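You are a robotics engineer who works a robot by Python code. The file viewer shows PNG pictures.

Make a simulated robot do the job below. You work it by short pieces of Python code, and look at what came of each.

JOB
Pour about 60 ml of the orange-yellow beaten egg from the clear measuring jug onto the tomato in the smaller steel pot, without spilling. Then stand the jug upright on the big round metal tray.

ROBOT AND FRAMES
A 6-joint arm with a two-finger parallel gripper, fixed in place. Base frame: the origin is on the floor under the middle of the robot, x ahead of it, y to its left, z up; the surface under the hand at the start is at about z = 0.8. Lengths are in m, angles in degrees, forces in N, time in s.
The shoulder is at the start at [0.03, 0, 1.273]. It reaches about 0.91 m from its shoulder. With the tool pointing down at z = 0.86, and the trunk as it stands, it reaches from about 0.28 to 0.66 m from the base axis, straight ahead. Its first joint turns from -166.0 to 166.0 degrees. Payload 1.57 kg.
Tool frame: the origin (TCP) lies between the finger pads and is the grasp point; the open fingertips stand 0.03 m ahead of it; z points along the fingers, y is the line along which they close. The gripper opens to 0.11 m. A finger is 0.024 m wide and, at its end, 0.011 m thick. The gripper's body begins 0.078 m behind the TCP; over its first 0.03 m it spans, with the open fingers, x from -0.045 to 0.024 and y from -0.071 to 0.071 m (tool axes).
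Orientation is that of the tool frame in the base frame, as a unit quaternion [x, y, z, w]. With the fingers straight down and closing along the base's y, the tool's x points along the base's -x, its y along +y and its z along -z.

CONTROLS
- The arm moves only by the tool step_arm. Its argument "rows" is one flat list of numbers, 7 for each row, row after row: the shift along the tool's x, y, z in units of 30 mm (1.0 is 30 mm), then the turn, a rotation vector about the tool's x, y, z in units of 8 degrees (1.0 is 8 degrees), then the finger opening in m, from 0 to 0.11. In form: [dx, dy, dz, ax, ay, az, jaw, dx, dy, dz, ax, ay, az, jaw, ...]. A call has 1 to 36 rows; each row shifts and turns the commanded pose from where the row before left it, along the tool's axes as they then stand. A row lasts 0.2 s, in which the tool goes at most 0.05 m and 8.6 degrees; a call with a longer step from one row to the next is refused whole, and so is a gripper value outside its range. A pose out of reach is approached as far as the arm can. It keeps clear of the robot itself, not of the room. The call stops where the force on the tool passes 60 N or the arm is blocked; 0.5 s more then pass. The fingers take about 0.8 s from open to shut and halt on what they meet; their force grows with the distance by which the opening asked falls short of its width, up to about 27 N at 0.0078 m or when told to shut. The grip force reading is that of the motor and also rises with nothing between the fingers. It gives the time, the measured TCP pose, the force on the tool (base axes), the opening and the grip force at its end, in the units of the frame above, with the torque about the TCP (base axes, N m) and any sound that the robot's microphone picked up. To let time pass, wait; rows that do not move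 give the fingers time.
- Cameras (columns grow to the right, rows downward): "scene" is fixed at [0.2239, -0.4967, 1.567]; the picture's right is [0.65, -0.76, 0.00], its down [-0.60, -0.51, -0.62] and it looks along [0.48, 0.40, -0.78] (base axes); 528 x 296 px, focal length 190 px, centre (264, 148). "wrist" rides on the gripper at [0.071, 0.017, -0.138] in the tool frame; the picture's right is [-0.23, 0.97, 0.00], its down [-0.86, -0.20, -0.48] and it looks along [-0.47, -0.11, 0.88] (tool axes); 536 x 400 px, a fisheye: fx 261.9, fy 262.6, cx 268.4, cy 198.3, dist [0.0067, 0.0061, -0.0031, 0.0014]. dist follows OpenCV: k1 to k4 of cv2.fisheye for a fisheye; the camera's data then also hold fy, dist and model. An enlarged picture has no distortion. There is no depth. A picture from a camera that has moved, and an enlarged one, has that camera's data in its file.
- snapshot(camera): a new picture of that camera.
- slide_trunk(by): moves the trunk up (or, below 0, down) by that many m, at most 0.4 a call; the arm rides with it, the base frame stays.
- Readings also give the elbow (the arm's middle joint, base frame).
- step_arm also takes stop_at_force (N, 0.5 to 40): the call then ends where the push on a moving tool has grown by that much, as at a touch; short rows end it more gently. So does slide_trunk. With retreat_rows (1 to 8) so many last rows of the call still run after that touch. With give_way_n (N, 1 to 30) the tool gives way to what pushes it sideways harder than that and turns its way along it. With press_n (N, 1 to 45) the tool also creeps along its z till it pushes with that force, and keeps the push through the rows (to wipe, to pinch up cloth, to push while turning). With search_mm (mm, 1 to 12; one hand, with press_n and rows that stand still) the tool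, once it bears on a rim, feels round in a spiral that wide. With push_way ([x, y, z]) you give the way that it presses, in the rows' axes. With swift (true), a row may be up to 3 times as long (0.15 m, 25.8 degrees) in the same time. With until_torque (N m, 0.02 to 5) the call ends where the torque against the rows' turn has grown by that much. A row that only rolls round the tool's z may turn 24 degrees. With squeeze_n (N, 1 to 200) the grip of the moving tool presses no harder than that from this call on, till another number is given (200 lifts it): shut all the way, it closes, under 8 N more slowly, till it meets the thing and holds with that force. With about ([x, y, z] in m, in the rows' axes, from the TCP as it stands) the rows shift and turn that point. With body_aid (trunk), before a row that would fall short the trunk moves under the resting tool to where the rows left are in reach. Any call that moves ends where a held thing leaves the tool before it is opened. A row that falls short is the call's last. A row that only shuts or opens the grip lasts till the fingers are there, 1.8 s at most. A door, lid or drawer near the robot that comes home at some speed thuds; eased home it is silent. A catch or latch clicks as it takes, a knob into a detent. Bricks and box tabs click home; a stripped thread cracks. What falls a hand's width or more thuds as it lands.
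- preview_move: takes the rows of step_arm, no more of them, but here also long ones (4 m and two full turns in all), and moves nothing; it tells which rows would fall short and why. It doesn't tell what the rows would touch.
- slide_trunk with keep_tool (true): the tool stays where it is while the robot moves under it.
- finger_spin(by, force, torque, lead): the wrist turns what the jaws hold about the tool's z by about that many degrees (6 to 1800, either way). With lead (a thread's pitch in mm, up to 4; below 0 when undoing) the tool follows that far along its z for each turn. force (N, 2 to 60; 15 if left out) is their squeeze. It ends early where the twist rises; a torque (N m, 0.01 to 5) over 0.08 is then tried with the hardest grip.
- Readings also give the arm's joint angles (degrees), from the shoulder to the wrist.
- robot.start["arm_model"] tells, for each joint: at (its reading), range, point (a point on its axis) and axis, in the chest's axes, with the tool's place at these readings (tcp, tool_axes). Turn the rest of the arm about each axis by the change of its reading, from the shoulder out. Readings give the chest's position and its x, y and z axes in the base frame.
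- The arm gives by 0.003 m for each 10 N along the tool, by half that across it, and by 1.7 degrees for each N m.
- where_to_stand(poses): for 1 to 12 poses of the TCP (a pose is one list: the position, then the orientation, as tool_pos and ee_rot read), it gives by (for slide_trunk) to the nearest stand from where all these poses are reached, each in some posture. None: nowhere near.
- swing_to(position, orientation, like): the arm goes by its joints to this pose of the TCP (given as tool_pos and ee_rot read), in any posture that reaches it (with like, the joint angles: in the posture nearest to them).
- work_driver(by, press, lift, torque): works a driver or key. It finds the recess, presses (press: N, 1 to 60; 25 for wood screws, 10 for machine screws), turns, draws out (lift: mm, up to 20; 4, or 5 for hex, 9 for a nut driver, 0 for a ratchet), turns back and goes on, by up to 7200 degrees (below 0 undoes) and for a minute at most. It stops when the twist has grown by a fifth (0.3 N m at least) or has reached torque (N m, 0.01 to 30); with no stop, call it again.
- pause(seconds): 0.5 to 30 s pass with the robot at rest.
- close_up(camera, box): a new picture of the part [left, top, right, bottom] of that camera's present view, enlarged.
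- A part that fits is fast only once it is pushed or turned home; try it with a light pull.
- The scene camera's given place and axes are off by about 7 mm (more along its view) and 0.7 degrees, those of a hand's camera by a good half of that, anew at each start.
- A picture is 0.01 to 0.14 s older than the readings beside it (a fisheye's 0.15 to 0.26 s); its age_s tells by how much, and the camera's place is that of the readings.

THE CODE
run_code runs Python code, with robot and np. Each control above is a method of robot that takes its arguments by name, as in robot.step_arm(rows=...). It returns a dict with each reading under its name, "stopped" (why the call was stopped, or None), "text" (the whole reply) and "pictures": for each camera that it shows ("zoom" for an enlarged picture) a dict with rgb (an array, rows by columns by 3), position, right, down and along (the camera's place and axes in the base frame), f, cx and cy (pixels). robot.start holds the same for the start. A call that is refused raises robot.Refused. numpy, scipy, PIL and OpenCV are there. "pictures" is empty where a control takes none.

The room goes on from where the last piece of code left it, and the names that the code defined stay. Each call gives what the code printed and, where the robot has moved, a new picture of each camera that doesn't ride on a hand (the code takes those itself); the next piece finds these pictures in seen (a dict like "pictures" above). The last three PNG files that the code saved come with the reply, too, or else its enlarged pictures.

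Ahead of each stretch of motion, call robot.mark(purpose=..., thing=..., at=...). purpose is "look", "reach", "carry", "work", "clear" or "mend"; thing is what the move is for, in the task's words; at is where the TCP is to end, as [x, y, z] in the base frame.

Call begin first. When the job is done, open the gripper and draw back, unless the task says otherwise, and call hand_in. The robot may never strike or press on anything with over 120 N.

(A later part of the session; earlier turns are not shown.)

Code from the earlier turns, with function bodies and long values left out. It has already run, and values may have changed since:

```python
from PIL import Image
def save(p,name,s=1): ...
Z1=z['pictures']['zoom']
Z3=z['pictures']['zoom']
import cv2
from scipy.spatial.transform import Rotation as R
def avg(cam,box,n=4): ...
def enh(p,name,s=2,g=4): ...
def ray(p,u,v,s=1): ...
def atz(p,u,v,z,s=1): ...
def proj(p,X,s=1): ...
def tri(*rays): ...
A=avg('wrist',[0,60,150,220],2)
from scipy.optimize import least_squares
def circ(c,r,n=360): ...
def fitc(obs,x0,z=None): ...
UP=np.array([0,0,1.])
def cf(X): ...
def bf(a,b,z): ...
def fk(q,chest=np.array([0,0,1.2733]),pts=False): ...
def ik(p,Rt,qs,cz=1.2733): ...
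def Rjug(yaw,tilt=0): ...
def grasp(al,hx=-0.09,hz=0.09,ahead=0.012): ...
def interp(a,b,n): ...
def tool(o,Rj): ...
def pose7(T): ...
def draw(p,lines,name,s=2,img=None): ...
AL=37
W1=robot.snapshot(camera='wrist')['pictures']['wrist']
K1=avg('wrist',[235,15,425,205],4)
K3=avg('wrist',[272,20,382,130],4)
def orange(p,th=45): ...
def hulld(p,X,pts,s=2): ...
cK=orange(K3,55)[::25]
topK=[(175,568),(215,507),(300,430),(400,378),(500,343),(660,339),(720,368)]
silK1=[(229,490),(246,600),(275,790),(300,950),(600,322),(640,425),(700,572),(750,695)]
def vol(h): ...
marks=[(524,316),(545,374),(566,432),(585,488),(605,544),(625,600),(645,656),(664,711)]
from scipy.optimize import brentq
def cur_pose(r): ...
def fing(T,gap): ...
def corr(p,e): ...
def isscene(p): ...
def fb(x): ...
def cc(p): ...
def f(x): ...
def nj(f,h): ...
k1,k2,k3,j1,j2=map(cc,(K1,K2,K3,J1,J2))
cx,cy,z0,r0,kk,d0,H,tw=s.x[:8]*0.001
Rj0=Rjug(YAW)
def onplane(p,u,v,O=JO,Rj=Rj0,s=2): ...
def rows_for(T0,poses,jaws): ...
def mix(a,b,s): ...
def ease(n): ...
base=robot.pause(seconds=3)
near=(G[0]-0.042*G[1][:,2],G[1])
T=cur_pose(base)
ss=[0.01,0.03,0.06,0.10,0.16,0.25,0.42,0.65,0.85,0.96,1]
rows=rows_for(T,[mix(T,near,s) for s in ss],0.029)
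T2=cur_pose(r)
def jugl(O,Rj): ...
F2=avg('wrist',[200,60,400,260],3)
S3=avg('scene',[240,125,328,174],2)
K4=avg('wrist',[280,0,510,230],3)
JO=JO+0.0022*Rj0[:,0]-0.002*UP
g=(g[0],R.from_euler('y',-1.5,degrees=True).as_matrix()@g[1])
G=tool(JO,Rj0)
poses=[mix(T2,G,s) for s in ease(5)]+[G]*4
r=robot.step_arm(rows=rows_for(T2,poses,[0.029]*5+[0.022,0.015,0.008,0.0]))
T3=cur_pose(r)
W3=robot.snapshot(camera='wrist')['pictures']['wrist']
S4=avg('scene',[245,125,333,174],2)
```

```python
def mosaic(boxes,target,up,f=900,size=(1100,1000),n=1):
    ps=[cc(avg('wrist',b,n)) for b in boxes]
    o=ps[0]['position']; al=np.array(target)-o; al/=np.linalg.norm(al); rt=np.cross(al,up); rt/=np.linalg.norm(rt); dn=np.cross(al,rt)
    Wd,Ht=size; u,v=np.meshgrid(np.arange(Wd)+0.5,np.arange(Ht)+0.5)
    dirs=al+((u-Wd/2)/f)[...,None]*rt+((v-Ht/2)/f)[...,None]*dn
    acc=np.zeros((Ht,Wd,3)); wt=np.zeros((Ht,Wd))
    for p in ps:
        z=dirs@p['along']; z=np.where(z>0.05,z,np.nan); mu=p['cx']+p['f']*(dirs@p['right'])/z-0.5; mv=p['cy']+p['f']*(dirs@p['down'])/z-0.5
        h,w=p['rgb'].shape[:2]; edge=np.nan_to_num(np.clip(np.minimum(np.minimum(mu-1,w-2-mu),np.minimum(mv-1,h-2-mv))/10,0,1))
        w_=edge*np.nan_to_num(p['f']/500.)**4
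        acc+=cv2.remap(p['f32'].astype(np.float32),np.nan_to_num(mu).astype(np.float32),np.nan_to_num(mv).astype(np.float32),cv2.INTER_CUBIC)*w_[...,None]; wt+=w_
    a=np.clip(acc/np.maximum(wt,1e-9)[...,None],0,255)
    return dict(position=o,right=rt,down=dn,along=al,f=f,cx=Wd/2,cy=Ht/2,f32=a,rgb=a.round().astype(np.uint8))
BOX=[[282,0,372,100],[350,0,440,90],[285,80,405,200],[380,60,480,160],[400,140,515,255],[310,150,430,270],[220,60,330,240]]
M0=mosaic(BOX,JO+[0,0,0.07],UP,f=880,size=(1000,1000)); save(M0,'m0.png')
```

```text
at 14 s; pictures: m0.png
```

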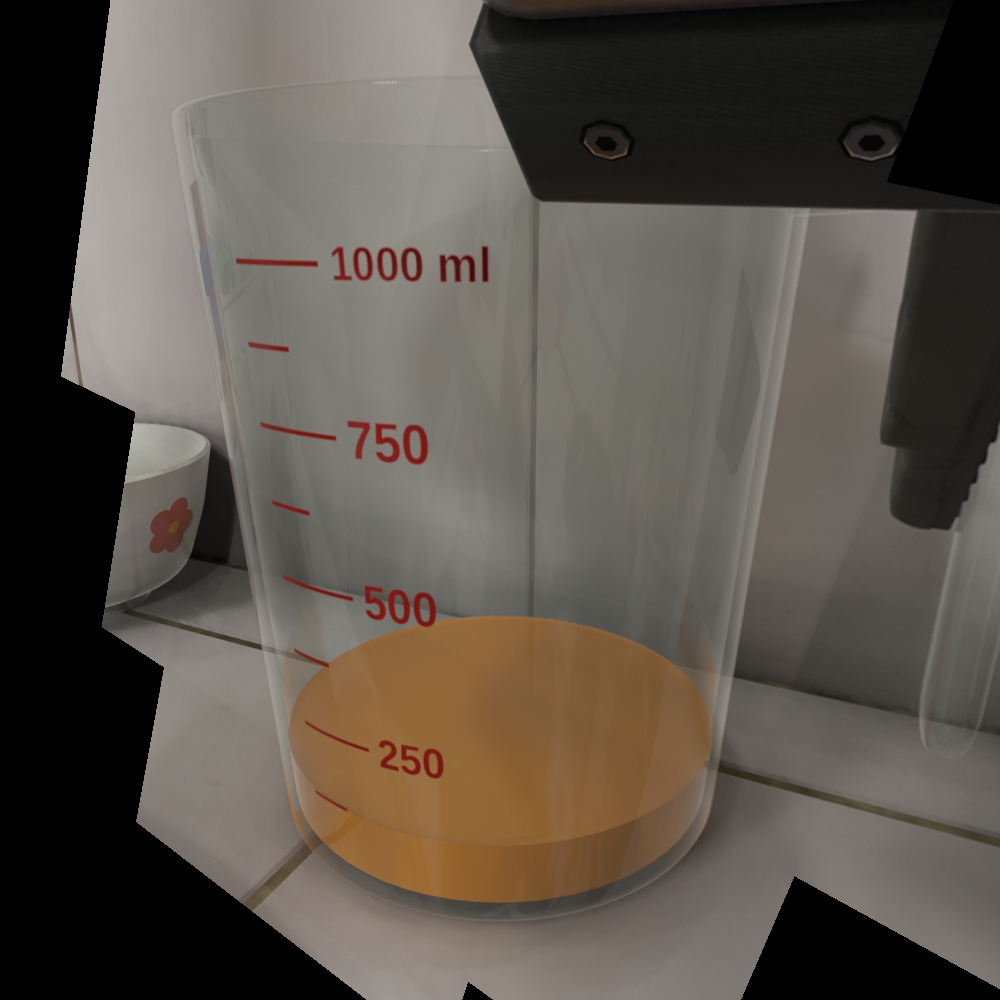

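```python
from scipy import ndimage as ndi
def samp(img,P): return ndi.map_coordinates(img,[P[...,1]-0.5,P[...,0]-0.5],order=1)
def refline(p,a,b,s=1):
    Gc=p['f32'][...,1]
    if s!=1: Gc=cv2.resize(Gc,None,fx=s,fy=s,interpolation=cv2.INTER_CUBIC)
    a=np.array(a,float);b=np.array(b,float); Ln=np.linalg.norm(b-a); t=(b-a)/Ln; n=np.array([-t[1],t[0]])
    us=np.arange(-6,Ln+6,0.25); vs=np.arange(-7,7.01,0.25)
    I=samp(Gc,a+us[:,None,None]*t+vs[None,:,None]*n)
    bg=np.minimum(I[:,:6].mean(1),I[:,-6:].mean(1))[:,None]; Dk=np.clip(bg-I-3,0,None); w=Dk.sum(1); on=np.where(w>0.5*np.median(w[24:-24]))[0]
    v=(Dk*vs).sum(1)/np.maximum(w,1e-6); c=np.polyfit(us[on],v[on],2)
    return [a+u*t+np.polyval(c,u)*n for u in (us[on[0]],us[on[-1]])]
mM=[((315,791),(347,810)),((305,722),(369,750)),((294,650),(329,665)),((284,577),(353,599)),((272,502),(310,513)),((261,424),(336,438)),((248,345),(289,350)),((236,261),(318,264))]
mK=list(zip(marks,[(487,318),(476,382),(526,434),(511,497),(563,548),(547,610),(600,660),(581,723)]))
mM=np.array([refline(M0,*m) for m in mM]); mK=np.array([refline(K1,*m,2) for m in mK])
def edge(p,pts,dirv,ch,s=1,rad=6):
    a=p['f32'];
    if s!=1: a=cv2.resize(a,None,fx=s,fy=s,interpolation=cv2.INTER_CUBIC)
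    I=ndi.gaussian_filter(a@np.array(ch,float),1.0); out=[]
    for P in pts:
        dv=np.array(dirv(P) if callable(dirv) else dirv,float); dv/=np.linalg.norm(dv); us=np.arange(-rad,rad,0.25); y=ndi.gaussian_filter1d(samp(I,np.array(P)+us[:,None]*dv),3,order=1)
        out.append(np.array(P)+us[np.argmax(np.abs(y))]*dv)
    return np.array(out)
def contour(p,th=50,step=25):
    a=p['f32']; m=((a[...,0]-a[...,2])>th).astype(np.uint8); m=cv2.morphologyEx(m,cv2.MORPH_OPEN,cv2.getStructuringElement(cv2.MORPH_ELLIPSE,(21,21)))
    cs,_=cv2.findContours(m,cv2.RETR_EXTERNAL,cv2.CHAIN_APPROX_NONE); return (max(cs,key=cv2.contourArea)[:,0,:]+0.5)[::step]
cM=contour(M0); cM=edge(M0,cM,lambda P:P-np.array([500,760]),[1,0,-1])
cK2=edge(K3,cK,lambda P:P-np.array([450,510]),[1,0,-1],2,10)
topM=edge(M0,[(400,832),(440,841),(500,845),(560,841),(620,825),(670,799)],(0,1),[1,1,1],rad=4)
silM=edge(M0,[(186,200),(221,400),(256,600),(280,735),(806,230),(778,400),(746,600),(722,745)],(1,0),[1,1,1],rad=3)
rimM=np.array([(200,99),(280,85),(380,77),(460,76)])
print(mM.reshape(-1,4),topM,silM)
def cyl(h,rr,ang): return np.stack([rr*np.cos(ang),rr*np.sin(ang),h+0*ang],-1)
def markpts(hs,r0,k,t,a0,a1,a2):
    a=np.stack([np.full(8,a0),np.where(np.arange(8)%2==0,a1,a2)],1); return cyl(hs[:,None],(r0+k*hs+t)[:,None],a).reshape(-1,3)
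def f2(x):
    x=x*0.001; r0,k,d,H,t,a0,a1,a2=x[:8]; hs=x[8:16]; res=[]
    b=circ([0,0,0],r0); tp=circ([0,0,d],r0+k*d); ob=circ([0,0,0],r0+t); rim=circ([0,0,H],r0+k*H+t); mp=markpts(hs,r0,k,t+0.0002,a0,a1,a2)
    def W(X,e): return JO+[0,0,0.003]+e[:3]+X@(R.from_rotvec(e[3:]).as_matrix()@Rj0).T
    e=x[16:22]
    res+=[hulld(M0,W(np.r_[b,tp],e),cM,1),hulld(M0,W(tp,e),topM,1),hulld(M0,W(np.r_[ob,rim],e),silM,1),hulld(M0,W(rim,e),rimM,1)*0.3,(proj(M0,W(mp,e))-mM.reshape(-1,2)).ravel()]
    e2=x[22:28]
    res+=[hulld(k3,W(np.r_[b,tp],e2),cK2)*0.5,hulld(k3,W(tp,e2),topK)*0.5,hulld(k1,W(np.r_[ob,rim],e2),silK1[:7])*0.5,(proj(k1,W(mp,e2),2)-mK.reshape(-1,2)).ravel()]
    res+=[(e[:3]-e2[:3])/0.002,e[3:]/0.01,e2[3:]/0.01]
    return np.concatenate(res)
x0=np.r_[47,70,14,140,2.5,np.radians([68,78,88])*1000,[16.4,32.2,47.6,62,76,89.7,102.9,115.7],np.zeros(12)]
s2=least_squares(f2,x0,jac=nj(f2,0.05),loss='soft_l1'); print(s2.x,np.median(np.abs(s2.fun)),np.abs(s2.fun).mean())
x=s2.x*0.001; r0,kk,d0,H,tw=x[:5]; hs=x[8:16]
print('V0',vol(d0),[round(vol(h),1) for h in hs])
```

```text
[[316.3155 791.7225 347.2626 810.1148]
 [305.8632 722.5219 368.9752 750.4134]
 [297.8328 652.4804 328.618  665.6912]
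 [284.25   577.039  352.2418 599.1646]
 [272.9158 502.4327 309.48   513.6811]
 [261.3782 424.699  336.1128 438.5103]
 [249.0878 344.3408 288.7206 349.782 ]
 [236.4944 261.1633 317.6981 263.9142]] [[400.   829.5 ]
 [440.   838.5 ]
 [500.   846.  ]
 [560.   841.  ]
 [620.   825.75]
 [670.   799.5 ]] [[184.75 200.  ]
 [218.75 400.  ]
 [256.   600.  ]
 [278.25 735.  ]
 [806.5  230.  ]
 [778.5  400.  ]
 [745.75 600.  ]
 [721.75 745.  ]]
[  47.6918   66.5419   13.8747  140.9177    2.4109 1201.3419 1374.9509
 1509.7484   16.9539   32.9624   48.3948   63.2828   77.3586   91.1451
  104.4463  117.3775    3.7373   -1.3563    0.8389   -1.6168    4.2365
    1.0244    1.0003   -4.3659    1.0332  -15.6477    3.0273   -0.3616] 0.2296916613903477 1.6922146107963716
V0 101.07453615375906 [np.float64(124.0), np.float64(246.5), np.float64(369.7), np.float64(493.3), np.float64(614.6), np.float64(737.6), np.float64(860.4), np.float64(983.6)]
at 14 s; pictures: none, as the robot has not moved
```

```python
VS=1000/vol(hs[-1]); V0=vol(d0)*VS; print('V0',V0)
MA=x[5:8]; MP=markpts(hs,r0,kk,tw+0.0002,*MA)
# jug frame (origin: inner bottom centre) in the tool frame
e=x[16:22]; Oj=JO+[0,0,0.003]+e[:3]; Rj=R.from_rotvec(e[3:]).as_matrix()@Rj0
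JT=(T3[1].T@(Oj-T3[0]),T3[1].T@Rj); JT0=JT; print(Oj,JT)
zz=(np.arange(600)+0.5)/600*H
def wedge(n,c):
    rr=r0+kk*zz; m=max(np.hypot(n[0],n[1]),1e-6); a=np.clip((c-n[2]*zz)/m/rr,-1,1)
    return (rr**2*(np.pi-np.arccos(a)+a*np.sqrt(1-a*a))).sum()*H/600*1e6*VS
for t in range(64,86):
    n=np.array([-np.sin(np.radians(t)),0,np.cos(np.radians(t))])
    print(t,[round(wedge(n,n@np.array(l)),1) for l in ([r0+kk*H,0,H],[0.072,0,0.138],[0.056,0,0.11])])
pot=fitc([(cc(Z3),2,[(308,265),(520,76),(732,280),(520,502),(350,158),(660,125),(680,432),(365,430)]),(cc(A),2,[(307,800),(380,741),(572,905),(505,973),(390,920),(500,790)]),(cc(W1),2,[(194,330),(100,264),(20,254),(60,382),(150,370)])],[.5,-.4,.9,.09]); print('pot',pot,cf(pot[0]))
print('tomato',[cf(atz(cc(Z3),515,335,z,2)) for z in (0.79,0.81,0.83)],[cf(atz(cc(A),510,850,z,2)) for z in (0.79,0.81,0.83)])
PC=pot[0][:3]
```

```text
V0 102.76112314631425
[ 0.7443 -0.2157  0.8038] (array([0.0707, 0.093 , 0.0678]), array([[ 0.0252,  0.5998, -0.7998],
       [ 0.9994,  0.0022,  0.0331],
       [ 0.0216, -0.8002, -0.5994]]))
64 [np.float64(301.3), np.float64(139.9), np.float64(159.0)]
65 [np.float64(281.2), np.float64(124.3), np.float64(147.5)]
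66 [np.float64(261.6), np.float64(109.5), np.float64(136.4)]
67 [np.float64(242.4), np.float64(95.5), np.float64(125.7)]
68 [np.float64(223.8), np.float64(82.2), np.float64(115.3)]
69 [np.float64(205.7), np.float64(69.8), np.float64(105.3)]
70 [np.float64(188.1), np.float64(58.3), np.float64(95.6)]
71 [np.float64(171.0), np.float64(47.6), np.float64(86.3)]
72 [np.float64(154.6), np.float64(37.9), np.float64(77.4)]
73 [np.float64(138.6), np.float64(29.2), np.float64(68.8)]
74 [np.float64(123.3), np.float64(21.4), np.float64(60.5)]
75 [np.float64(108.6), np.float64(14.8), np.float64(52.7)]
76 [np.float64(94.5), np.float64(9.3), np.float64(45.2)]
77 [np.float64(81.1), np.float64(5.0), np.float64(38.2)]
78 [np.float64(68.3), np.float64(2.0), np.float64(31.5)]
79 [np.float64(56.3), np.float64(0.4), np.float64(25.4)]
80 [np.float64(45.1), np.float64(0.0), np.float64(19.6)]
81 [np.float64(34.7), np.float64(0.0), np.float64(14.4)]
82 [np.float64(25.2), np.float64(0.0), np.float64(9.8)]
83 [np.float64(16.8), np.float64(0.0), np.float64(5.8)]
84 [np.float64(9.6), np.float64(0.0), np.float64(2.6)]
85 [np.float64(3.9), np.float64(0.0), np.float64(0.5)]
pot (array([ 0.4293, -0.3722,  0.8971,  0.0888]), np.float64(0.0048492576239052565)) [0.0404 0.5668 0.8971]
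tomato [array([0.0473, 0.5712, 0.79  ]), array([0.0412, 0.5696, 0.81  ]), array([0.0351, 0.5681, 0.83  ])] [array([-0.0054,  0.5986,  0.79  ]), array([0.0104, 0.5848, 0.81  ]), array([0.0263, 0.5709, 0.83  ])]
at 14 s; pictures: none, as the robot has not moved
```

```python
S5=avg('scene',[225,226,349,296],1); save(S5,'a.png',2)
for z in (0.87,0.89,0.91,0.93):
    print(z,'scene',[cf(atz(cc(Z1),u,v,z))[:2] for u,v in [(264,290),(275,270),(295,262),(312,266),(322,279)]])
    print(z,'wrist',[cf(atz(cc(A),u,v,z,2))[:2] for u,v in [(0,580),(50,600),(85,650),(106,700),(95,720)]])
for z in (0.86,0.88): print(z,cf(atz(cc(Z3),600,595,z,2)),cf(atz(cc(A),290,800,z,2)),cf(atz(cc(Z3),450,40,z,2)),cf(atz(cc(A),631,910,z,2)))
LIP=np.array([0.073,0,0.138])
def tool_of(O,Rj): Rt=Rj@JT[1].T; return (O-Rt@JT[0],Rt)
def jug_of(T): return (T[0]+T[1]@JT[0],T[1]@JT[1])
def pourpose(t,lip,yaw=45): Rj=Rjug(yaw,t); return tool_of(np.array(lip)-Rj@LIP,Rj)
from scipy.interpolate import PchipInterpolator
O0,R0_=jug_of(T3); print(cf(O0))
Oe=jug_of(pourpose(60,bf(0.028,0.568,0.975)))[0]; print(cf(Oe))
kt=[0,3,6,10,14,18,22,26]
kp=np.array([np.r_[cf(O0),0],np.r_[cf(O0)+[-0.002,-0.004,0.035],0],np.r_[cf(O0)+[-0.025,-0.02,0.10],0],[0.24,0.615,0.945,3],[0.10,0.58,0.96,14],[-0.01,0.569,0.97,32],[-0.09,0.568,0.972,50],np.r_[cf(Oe),60]])
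from scipy.interpolate import CubicSpline
cs=CubicSpline(kt,kp,bc_type='clamped')
dR=R.from_matrix(R0_@Rjug(45).T).as_rotvec()
poses=[]
body=np.r_[circ([0,0,-0.003],0.05,40),circ([0,0,0.06],0.054,40)]
for i in range(1,27):
    a,b,z,t=cs(i); t=max(t,0); w=1-np.clip((i-3)/12,0,1); Rj=R.from_rotvec(dR*w).as_matrix()@Rjug(45,t); poses.append(tool_of(bf(a,b,z),Rj))
    X=bf(a,b,z)+body@Rj.T
    if i%2==0: print(i,cs(i),'lowest',cf(X[X[:,2].argmin()]))
rows=rows_for(T3,poses,0.0); rr=np.array(rows).reshape(-1,7); print(np.linalg.norm(rr[:,:3],axis=1).max()*0.03,np.linalg.norm(rr[:,3:6],axis=1).max()*8)
print(robot.preview_move(rows=rows+rows_for(poses[-1],[pourpose(t,bf(0.028,0.568,z)) for t,z in((66,.96),(72,.945),(78,.935),(84,.93))],0.0))['text'])
```

```text
0.87 scene [array([-0.1741,  0.5092]), array([-0.1546,  0.5254]), array([-0.1484,  0.5527]), array([-0.1546,  0.5745]), array([-0.1694,  0.5852])]
0.87 wrist [array([-0.2445,  0.5295]), array([-0.2194,  0.526 ]), array([-0.207 ,  0.5498]), array([-0.2022,  0.5811]), array([-0.2126,  0.6019])]
0.89 scene [array([-0.1745,  0.5092]), array([-0.1556,  0.525 ]), array([-0.1495,  0.5515]), array([-0.1556,  0.5726]), array([-0.17 ,  0.583])]
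0.89 wrist [array([-0.2136,  0.5164]), array([-0.1898,  0.513 ]), array([-0.1779,  0.5357]), array([-0.1734,  0.5653]), array([-0.1833,  0.5851])]
0.91 scene [array([-0.1749,  0.5092]), array([-0.1566,  0.5245]), array([-0.1507,  0.5503]), array([-0.1566,  0.5708]), array([-0.1706,  0.5809])]
0.91 wrist [array([-0.1827,  0.5032]), array([-0.1601,  0.5001]), array([-0.1489,  0.5215]), array([-0.1446,  0.5496]), array([-0.1539,  0.5684])]
0.93 scene [array([-0.1754,  0.5092]), array([-0.1575,  0.5241]), array([-0.1519,  0.5491]), array([-0.1576,  0.5689]), array([-0.1711,  0.5787])]
0.93 wrist [array([-0.1518,  0.4901]), array([-0.1305,  0.4871]), array([-0.1199,  0.5074]), array([-0.1158,  0.5339]), array([-0.1246,  0.5517])]
0.86 [-0.0753  0.5863  0.86  ] [-0.1063  0.6008  0.86  ] [0.1668 0.5519 0.86  ] [0.1478 0.5507 0.86  ]
0.88 [-0.0785  0.5841  0.88  ] [-0.0828  0.5845  0.88  ] [0.1568 0.5507 0.88  ] [0.1589 0.5369 0.88  ]
[0.3738 0.6788 0.8038]
[-0.128   0.568   0.9692]
2 [0.3733 0.6772 0.8207 0.0159] lowest [0.4186 0.6984 0.8174]
4 [ 0.3684  0.6713  0.8607 -0.0477] lowest [0.4136 0.6927 0.8575]
6 [0.3488 0.6588 0.9038 0.    ] lowest [0.3938 0.6806 0.9007]
8 [0.3037 0.6384 0.9309 0.7563] lowest [0.3536 0.6371 0.9271]
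10 [0.24  0.615 0.945 3.   ] lowest [0.2898 0.6141 0.9393]
12 [0.1689 0.5946 0.9536 7.3974] lowest [0.2181 0.5941 0.9442]
14 [ 0.1   0.58  0.96 14.  ] lowest [0.1478 0.5798 0.945 ]
16 [ 0.0405  0.5721  0.9657 22.5292] lowest [0.0856 0.5721 0.9437]
18 [-0.01   0.569  0.97  32.   ] lowest [0.0308 0.569  0.941 ]
20 [-0.0536  0.5681  0.9721 41.3607] lowest [-0.0181  0.5681  0.9368]
22 [-0.09   0.568  0.972 50.   ] lowest [-0.0602  0.568   0.9318]
24 [-0.1171  0.568   0.9703 57.0279] lowest [-0.0924  0.568   0.9268]
26 [-0.128   0.568   0.9692 60.    ] lowest [-0.1056  0.568   0.9244]
0.03463879949099449 4.78047763828952
every row is in reach
at 14 s; pictures: scene, a.png
```

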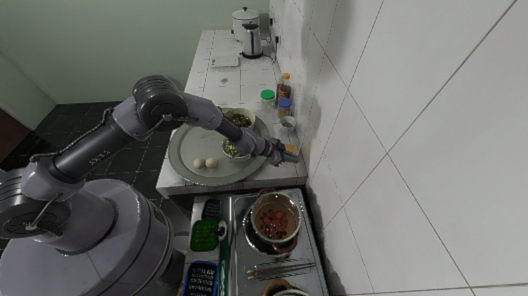

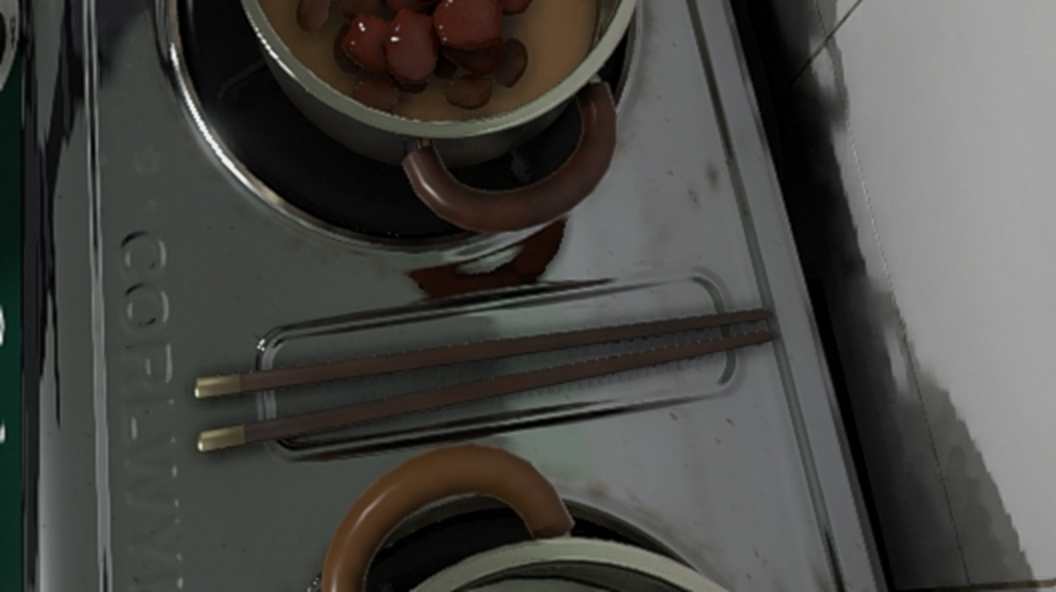

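```python
kt=[0,3,6,10,14,18,22]
kp=np.array([np.r_[cf(O0),0],np.r_[cf(O0)+[-0.002,-0.004,0.035],0],np.r_[cf(O0)+[-0.025,-0.02,0.10],0],[0.24,0.615,0.947,3],[0.10,0.58,0.963,14],[-0.01,0.569,0.973,31],[-0.05,0.568,0.975,40]])
cs=CubicSpline(kt,kp,bc_type='clamped'); poses=[]
for i in range(1,23):
    a,b,z,t=cs(i); t=max(t,0); w=1-np.clip((i-3)/12,0,1); Rj=R.from_rotvec(dR*w).as_matrix()@Rjug(45,t); poses.append(tool_of(bf(a,b,z),Rj))
robot.mark(purpose='carry',thing='clear measuring jug',at=[float(v) for v in poses[-1][0]])
r=robot.step_arm(rows=rows_for(T3,poses,0.0)); print(r['text']); print(pose7(poses[-1]))
T4=cur_pose(r)
def look(T,n=1):
    O,Rj=jug_of(T); O=T[0]+T[1]@JT0[0]; Rj=T[1]@JT0[1]
    tgt=T[0]+T[1]@(T3[1].T@(JO+[0,0,0.07]-T3[0])); up=T[1]@T3[1].T@UP
    return mosaic(BOX,tgt,up,f=880,size=(1000,1000),n=n)
M1=look(T4); save(M1,'m1.png')
W4=robot.snapshot(camera='wrist')['pictures']['wrist']; save(W4,'w.png',2)
S6=avg('scene',[210,190,360,280],1); save(S6,'c.png',2)
```

```text
clock: 18.6
tool_pos: [0.3496, -0.4372, 1.1104]
ee_rot: [0.186, 0.837, -0.432, 0.278]
wrist_force: [0.3, -0.5, -3.0]
moment: [-0.04, 0.1, 0.02]
finger_gap: 0.0096
finger_force: 27.0
joint angles: [43.8, 20.2, 0.0, 130.3, 51.3, -42.8, -54.7]
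elbow: [0.1431, -0.1058, 1.4844]
joints allow a turn about the tool's z of: [220.0, -110.0]
trunk travel left (down, up): [-0.166, 0.424]
chest position: [0.0004, 0.0003, 1.1736]
chest axes: [[1.0, 0.0, -0.0001], [0.0, 1.0, 0.0001], [0.0001, -0.0001, 1.0]]
[0.3487175420655867, -0.4380909471322426, 1.1089752396615054, 0.1878146122901304, 0.837405328895376, -0.43096747515794875, 0.27882794319063153]
at 19 s; pictures: scene, m1.png, w.png, c.png
```

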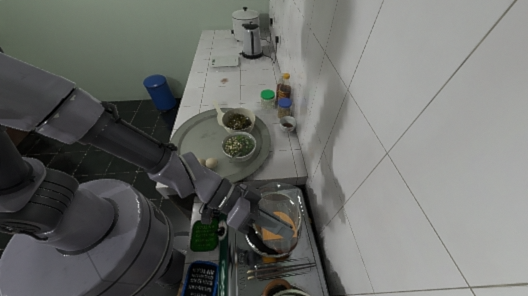

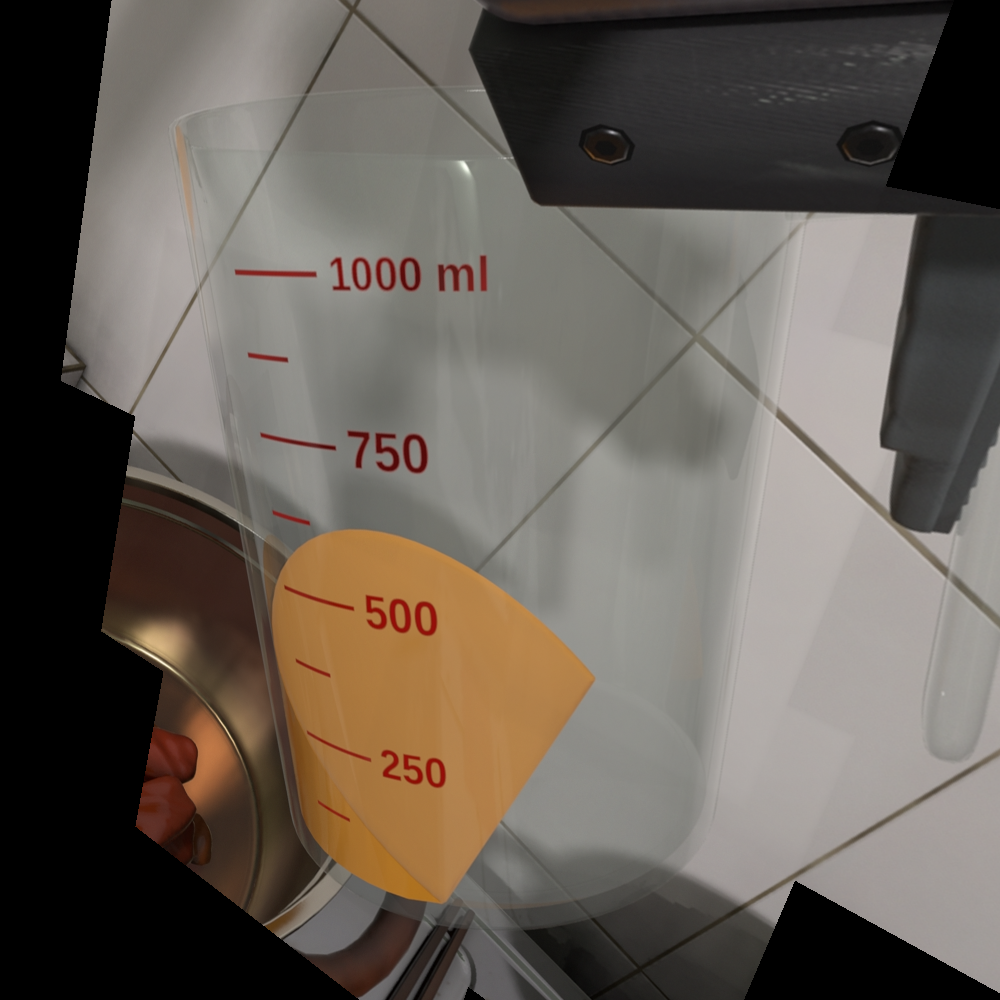

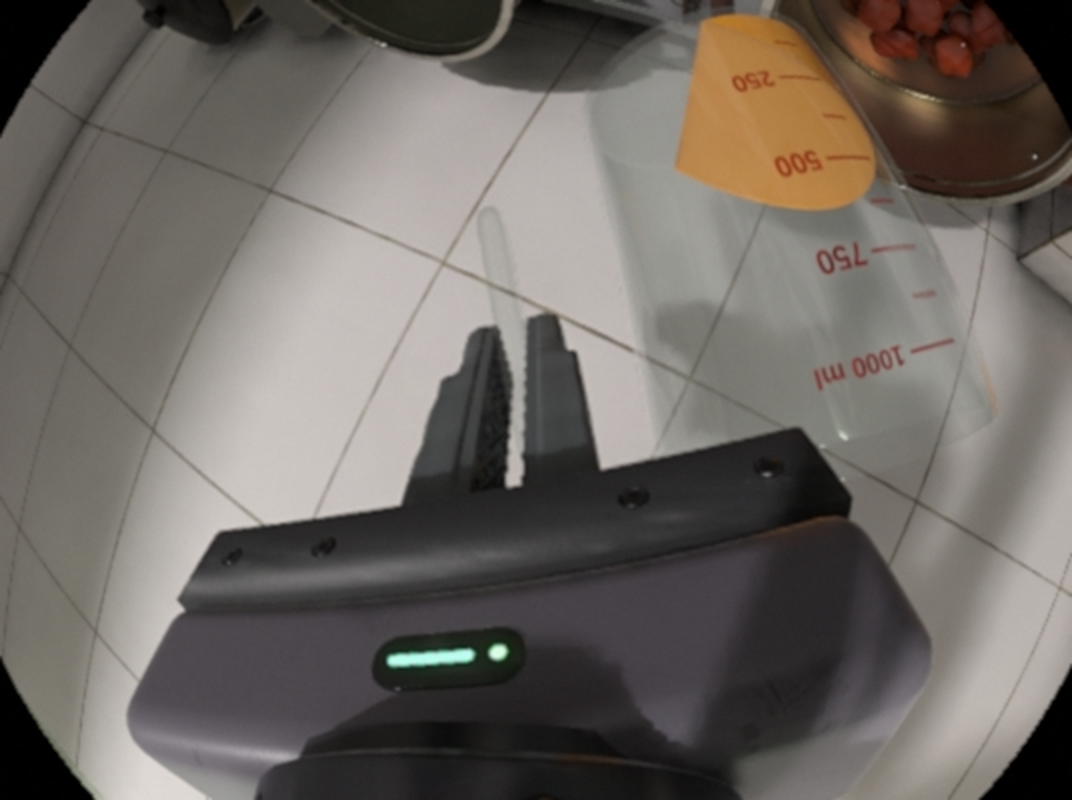

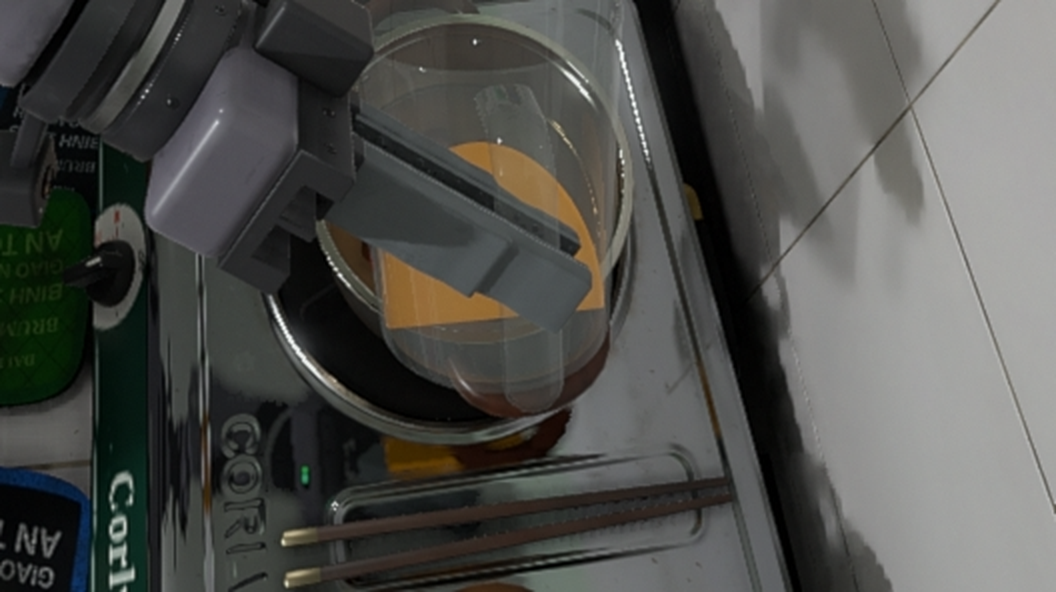

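```python
def axes(p): return np.stack([p['right'],p['down'],p['along']],1)
VR=axes(cc(W3)).T@axes(M0)
JV=(axes(M0).T@(Oj-M0['position']),axes(M0).T@(T3[1]@JT0[1]))
def look(n=1):
    w=cc(robot.snapshot(camera='wrist')['pictures']['wrist']); Mv=axes(w)@VR
    return mosaic(BOX+[[440,60,530,200]],w['position']+Mv[:,2],-Mv[:,1],f=880,size=(1000,1000),n=n)
ANG=np.linspace(-np.pi,np.pi,721)
def wedgepts(n,c):
    u=n[0]*np.cos(ANG)+n[1]*np.sin(ANG); den=n[2]+kk*u; h=(c-r0*u)/den; ok=(c-r0*u)>=0; h=np.clip(np.where(den>0,h,H),0,H)
    P=[cyl(0*h[ok],r0,ANG[ok]),cyl(h[ok],r0+kk*h[ok],ANG[ok])]
    m=np.hypot(n[0],n[1])
    if abs(c)<r0*m: ph=np.arctan2(n[1],n[0]); da=np.arccos(c/r0/m); P.append(cyl(0,r0,np.array([ph-da,ph+da])))
    return np.concatenate(P)
def measure(M,name='m.png',th=75,shift=(1,6),vmin=0):
    mm=np.array([refline(M,a+shift,b+shift) for a,b in mM]).reshape(-1,2)
    c_=contour(M,th,15); ctr=c_.mean(0); c_=edge(M,c_,lambda P:P-ctr,[1,0,-1]); c_=c_[c_[:,1]>vmin]
    Mv=axes(M); O=M['position']+Mv@JV[0]; Rj=Mv@JV[1]; piv=np.array([-0.094,0,0.09])
    def un(x):
        Rr=Rj@R.from_rotvec(x[3:6]).as_matrix(); Or=O+Rj@(piv+x[:3])-Rr@piv
        n=Rr.T@np.array([x[6],x[7],1]); return Or,Rr,n/np.linalg.norm(n),x[8]
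    def f(x):
        x=x*0.001; Or,Rr,n,c=un(x)
        return np.r_[hulld(M,Or+wedgepts(n,c)@Rr.T,c_,1),(proj(M,Or+MP@Rr.T)-mm).ravel(),x[:3]/0.0005,x[3:6]/0.01,x[6:8]/0.01]
    n=Rj.T@UP; best=None
    for Vg in (100,45):
        c0=brentq(lambda c:wedge(n,c)-Vg,-0.06,0.1)
        s=least_squares(f,np.r_[np.zeros(8),c0*1000],jac=nj(f,0.05),loss='cauchy',f_scale=1.5)
        if best is None or s.cost<best.cost: best=s
    s=best; Or,Rr,n,c=un(s.x*0.001); V=wedge(n,c)
    print('V %.1f  tilt by surface %.2f side %.2f, by pose %.2f  med res %.2f'%(V,np.degrees(np.arctan2(-n[0],n[2])),np.degrees(np.arcsin(n[1])),np.degrees(np.arccos(np.clip(Rr[2,2],-1,1))),np.median(np.abs(s.fun))),s.x.round(1),'lip',cf(Or+Rr@LIP))
    im=M['rgb'].copy(); h=cv2.convexHull(proj(M,Or+wedgepts(n,c)@Rr.T).astype(np.float32)); cv2.polylines(im,[np.round(h).astype(np.int32)],True,(0,255,0),1); Image.fromarray(im).save(name)
    return dict(V=V,O=Or,R=Rr,n=n,c=c)
M1=look(); m1=measure(M1)
print(robot.pause(seconds=3)['text'])
pot2=fitc([(cc(Z3),2,[(308,265),(520,76),(732,280),(520,502),(350,158),(660,125),(680,432),(365,430)]),(cc(W4),2,[(940,200),(990,206),(1030,199),(1065,180)]),(cc(W1),2,[(194,330),(100,264),(20,254),(60,382),(150,370)])],[.5,-.4,.9,.09]); print('pot',pot2,cf(pot2[0]))
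```

```text
V 96.6  tilt by surface 40.24 side 0.70, by pose 40.61  med res 0.33 [-0.3  0.5  0.  -3.8  6.1  1.4 -6.7 15.8  5.3] lip [0.0945 0.568  1.0325]
clock: 21.6
tool_pos: [0.3496, -0.4372, 1.1105]
ee_rot: [0.186, 0.837, -0.432, 0.278]
wrist_force: [0.3, 0.4, -2.1]
mean force: [-0.05, -0.07, -2.55]
moment: [-0.1, 0.09, 0.01]
finger_gap: 0.0096
finger_force: 27.0
joint angles: [43.8, 20.2, 0.0, 130.3, 51.2, -42.8, -54.7]
elbow: [0.1431, -0.1058, 1.4844]
trunk travel left (down, up): [-0.166, 0.424]
chest position: [0.0003, 0.0003, 1.1736]
chest axes: [[1.0, 0.0, -0.0001], [0.0, 1.0, 0.0001], [0.0001, -0.0001, 1.0]]
pot (array([ 0.4298, -0.3733,  0.8967,  0.0886]), np.float64(0.0029761015481009345)) [0.0399 0.5679 0.8967]
at 22 s; pictures: scene, m.png
```

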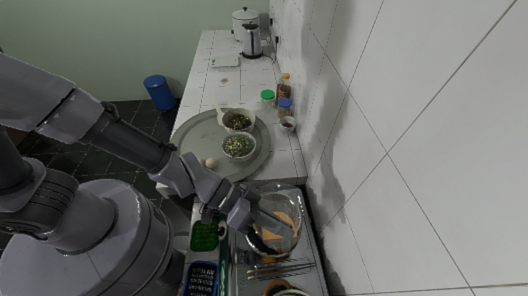

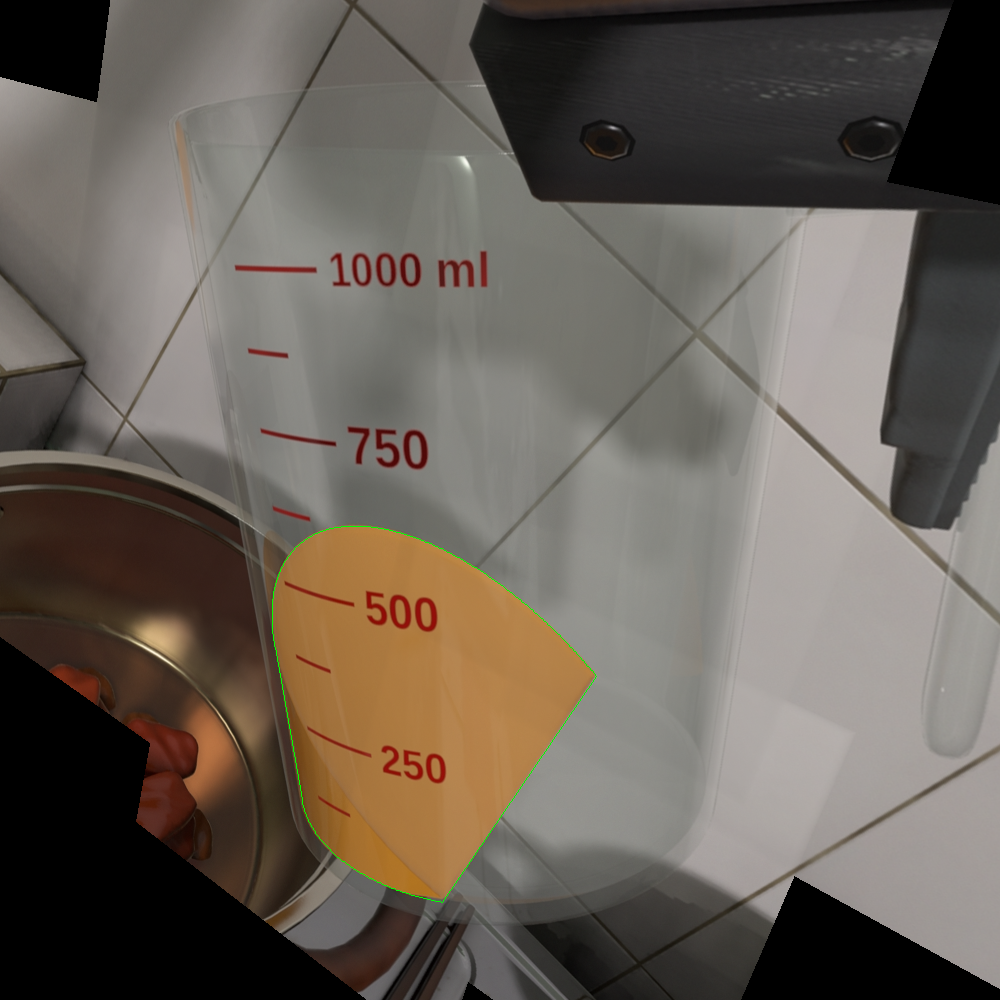

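```python
JT=(T4[1].T@(m1['O']-T4[0]),T4[1].T@m1['R'])
lip0=m1['O']+m1['R']@LIP; t0=40.6
lip1=bf(0.03,0.568,0.962); t1=65.5
poses=[pourpose(t0+(t1-t0)*s,lip0+(lip1-lip0)*s) for s in ease(12)]
print([round(float((jug_of(p)[0]+body@jug_of(p)[1].T)[:,2].min()),3) for p in poses])
robot.mark(purpose='work',thing='pour the beaten egg onto the tomato in the smaller steel pot',at=[float(v) for v in poses[-1][0]])
r=robot.step_arm(rows=rows_for(T4,poses,0.0)); print(r['text']); print(pose7(poses[-1]))
T5=cur_pose(r); CMD=poses[-1]
M2=look(); m2=measure(M2)
W5=robot.snapshot(camera='wrist')['pictures']['wrist']; save(W5,'w.png',2)
S6=avg('scene',[210,190,360,280],1); lp=m2['O']+m2['R']@LIP; draw(cc(S6),[[lp,[lp[0],lp[1],0.83]]],'c.png',2)
```

```text
[0.94, 0.939, 0.937, 0.935, 0.933, 0.931, 0.929, 0.927, 0.926, 0.925, 0.925, 0.924]
clock: 24.3
tool_pos: [0.3379, -0.4489, 1.098]
ee_rot: [0.077, 0.796, -0.575, 0.172]
wrist_force: [0.5, -0.2, -2.2]
moment: [0.01, 0.05, -0.01]
finger_gap: 0.0096
finger_force: 27.4
joint angles: [40.0, 29.9, 0.0, 130.7, 63.7, -69.7, -62.7]
elbow: [0.1831, -0.1301, 1.4528]
joints allow a turn about the tool's z of: [230.0, -110.0]
trunk travel left (down, up): [-0.166, 0.424]
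chest position: [0.0004, 0.0002, 1.1736]
chest axes: [[1.0, 0.0, -0.0002], [0.0, 1.0, 0.0002], [0.0002, -0.0002, 1.0]]
[0.3373327017352779, -0.44919008932901644, 1.0985041135324287, 0.07500660181366758, 0.794579595832619, -0.5779024084603794, 0.17042911097148425]
V 96.6  tilt by surface 64.95 side 0.74, by pose 65.04  med res 0.25 [ -0.5   1.    0.1  -1.8   7.3  -6.1 -10.   12.2 -10.5] lip [0.0292 0.5682 0.9637]
at 24 s; pictures: scene, m.png, w.png, c.png
```

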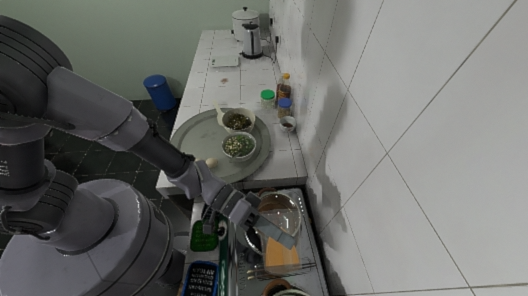

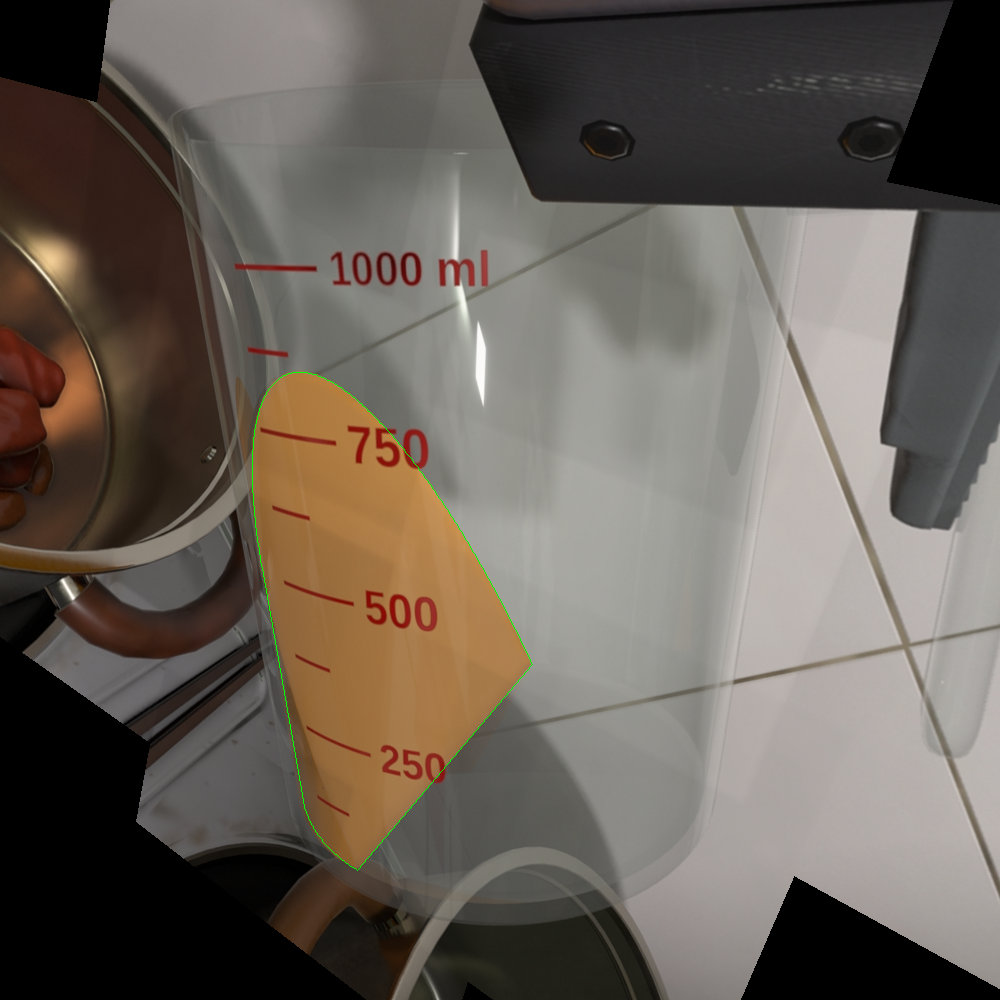

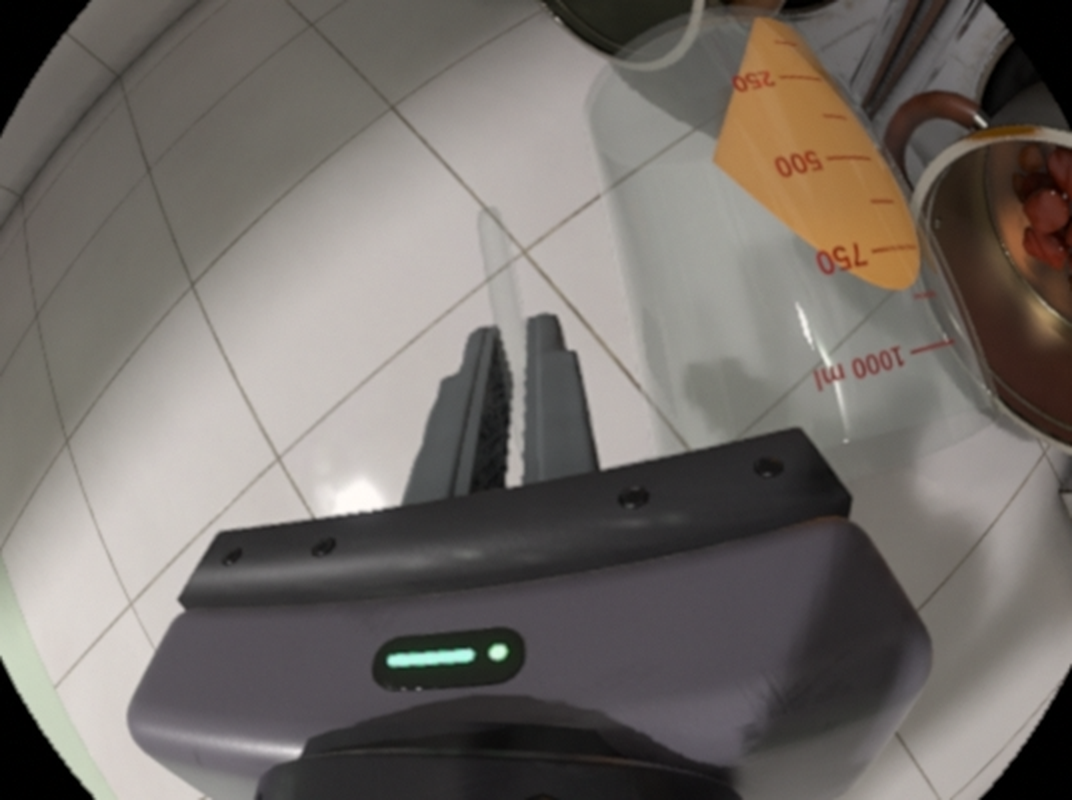

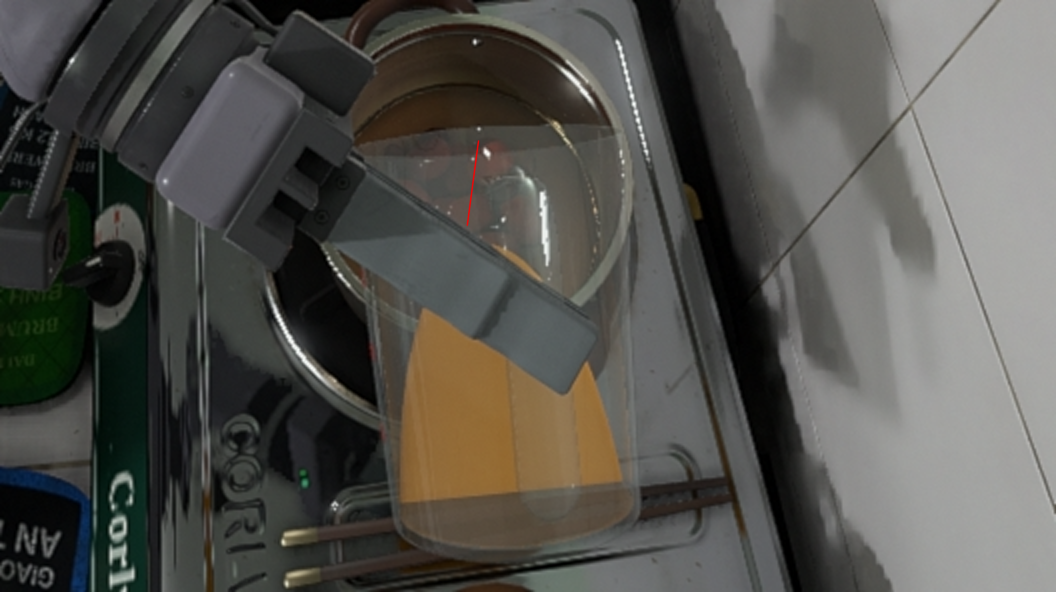

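```python
JT=(T5[1].T@(m2['O']-T5[0]),T5[1].T@m2['R'])
def tilt_of(T): return np.degrees(np.arccos(jug_of(T)[1][2,2]))
def tip(T,t1,lip1,n,hold=0):
    O,Rj=jug_of(T); lip0=O+Rj@LIP; t0=tilt_of(T)
    poses=[pourpose(t0+(t1-t0)*s,lip0+(lip1-lip0)*s) for s in ease(n)]; poses+=[poses[-1]]*hold
    robot.mark(purpose='work',thing='pour the beaten egg onto the tomato in the smaller steel pot',at=[float(v) for v in poses[-1][0]])
    r=robot.step_arm(rows=rows_for(T,poses,0.0)); print(r['clock'],r['stopped'],r['wrist_force'],r.get('mean force'),'tilt',tilt_of(cur_pose(r))); return r
r=tip(T5,71.5,bf(0.03,0.568,0.944),8,3); T6=cur_pose(r)
W6=robot.snapshot(camera='wrist')['pictures']['wrist']; save(W6,'w.png',2)
M3=look(); m3=measure(M3,vmin=300)
```

```text
26.6 None [-0.2, 1.1, -1.8] [-0.15, -0.08, -2.4] tilt 71.96189789947624
V 87.4  tilt by surface 67.46 side 0.94, by pose 71.65  med res 1.64 [ -0.7   1.3   0.1 -10.3   1.7  -3.4  38.2  65.4 -13.9] lip [0.03   0.5679 0.9431]
at 29 s; pictures: scene, w.png, m.png
```

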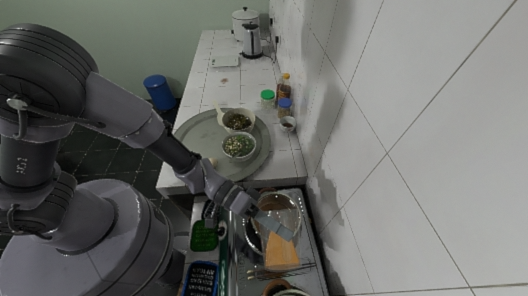

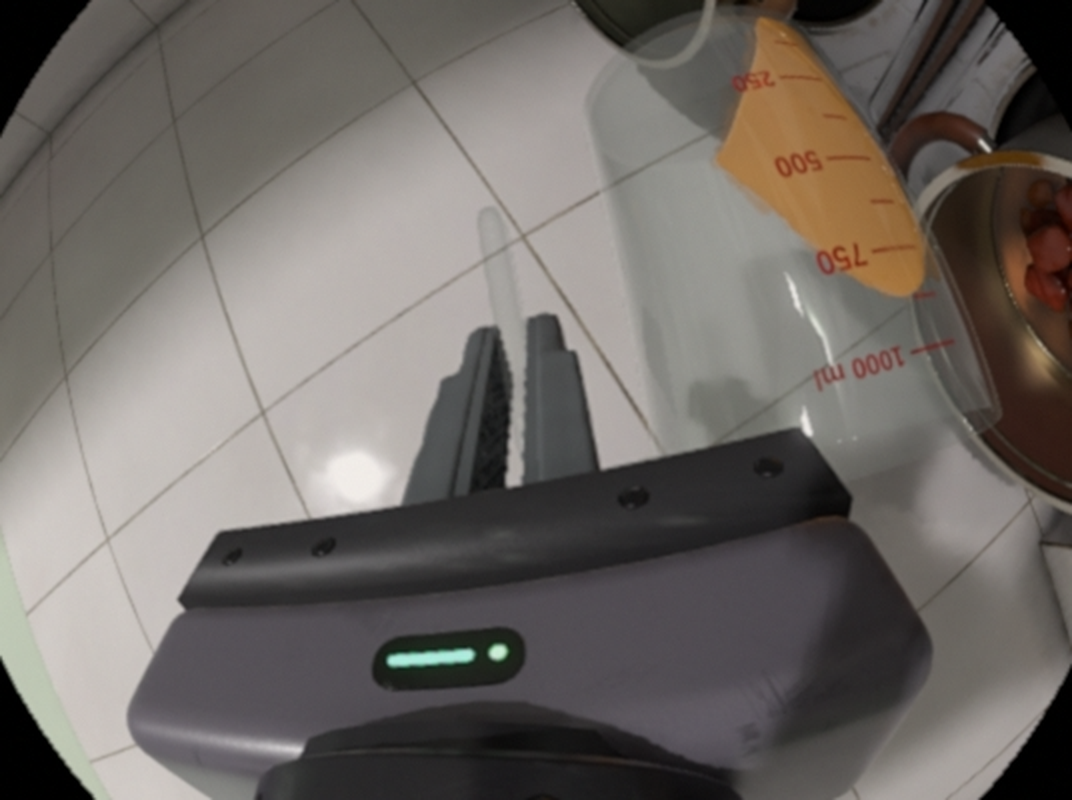

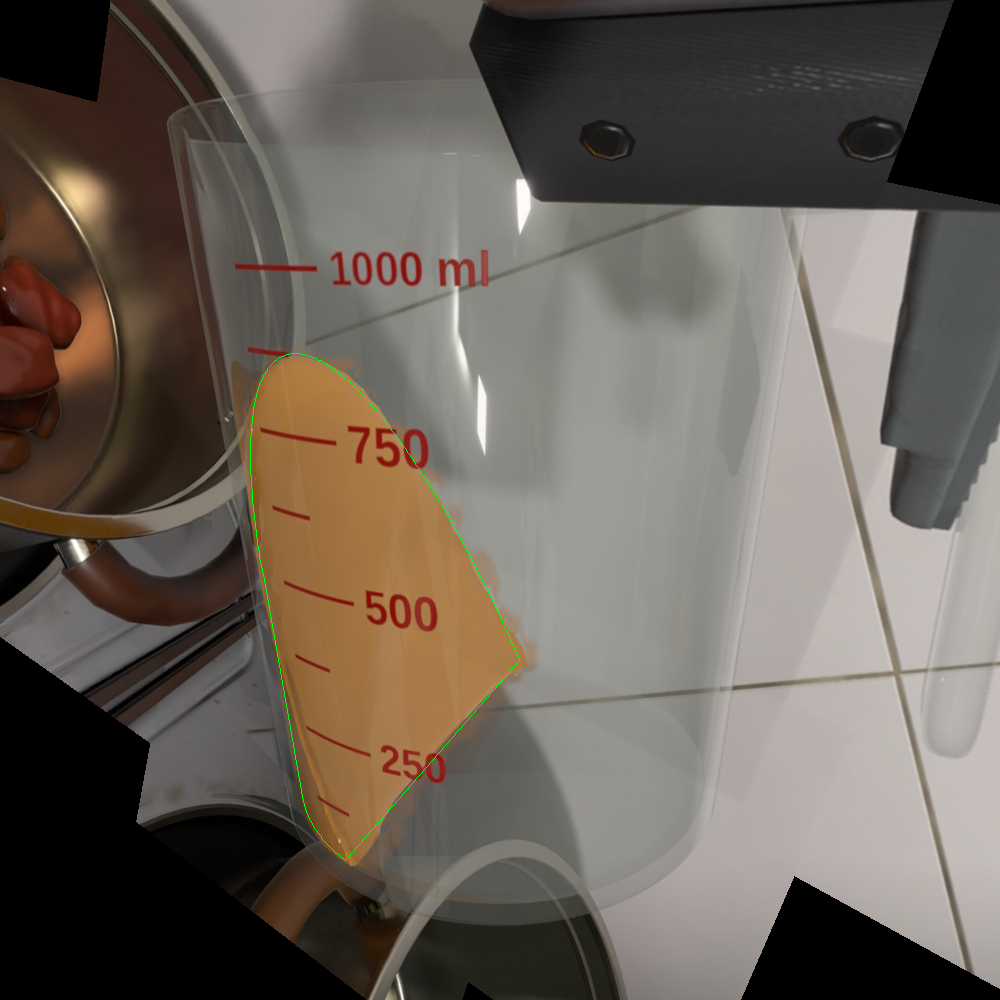

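```python
import time
for i in range(2):
    t_=time.time(); r=robot.pause(seconds=2); print(r['clock'],r['mean force'],r['moment'],round(time.time()-t_,1))
Q=cc(robot.close_up(camera='wrist',box=[345,0,480,160])['pictures']['zoom']); save(Q,'a.png',2)
W6=robot.snapshot(camera='wrist')['pictures']['wrist']; save(W6,'w.png',2)
S7=avg('scene',[205,195,360,282],1); save(S7,'c.png',2)
```

```text
30.7 [-0.16, 0.05, -2.62] [0.04, -0.01, 0.02] 3.8
32.7 [-0.24, -0.08, -2.33] [0.06, -0.04, -0.03] 2.9
at 33 s; pictures: scene, a.png, w.png, c.png
```

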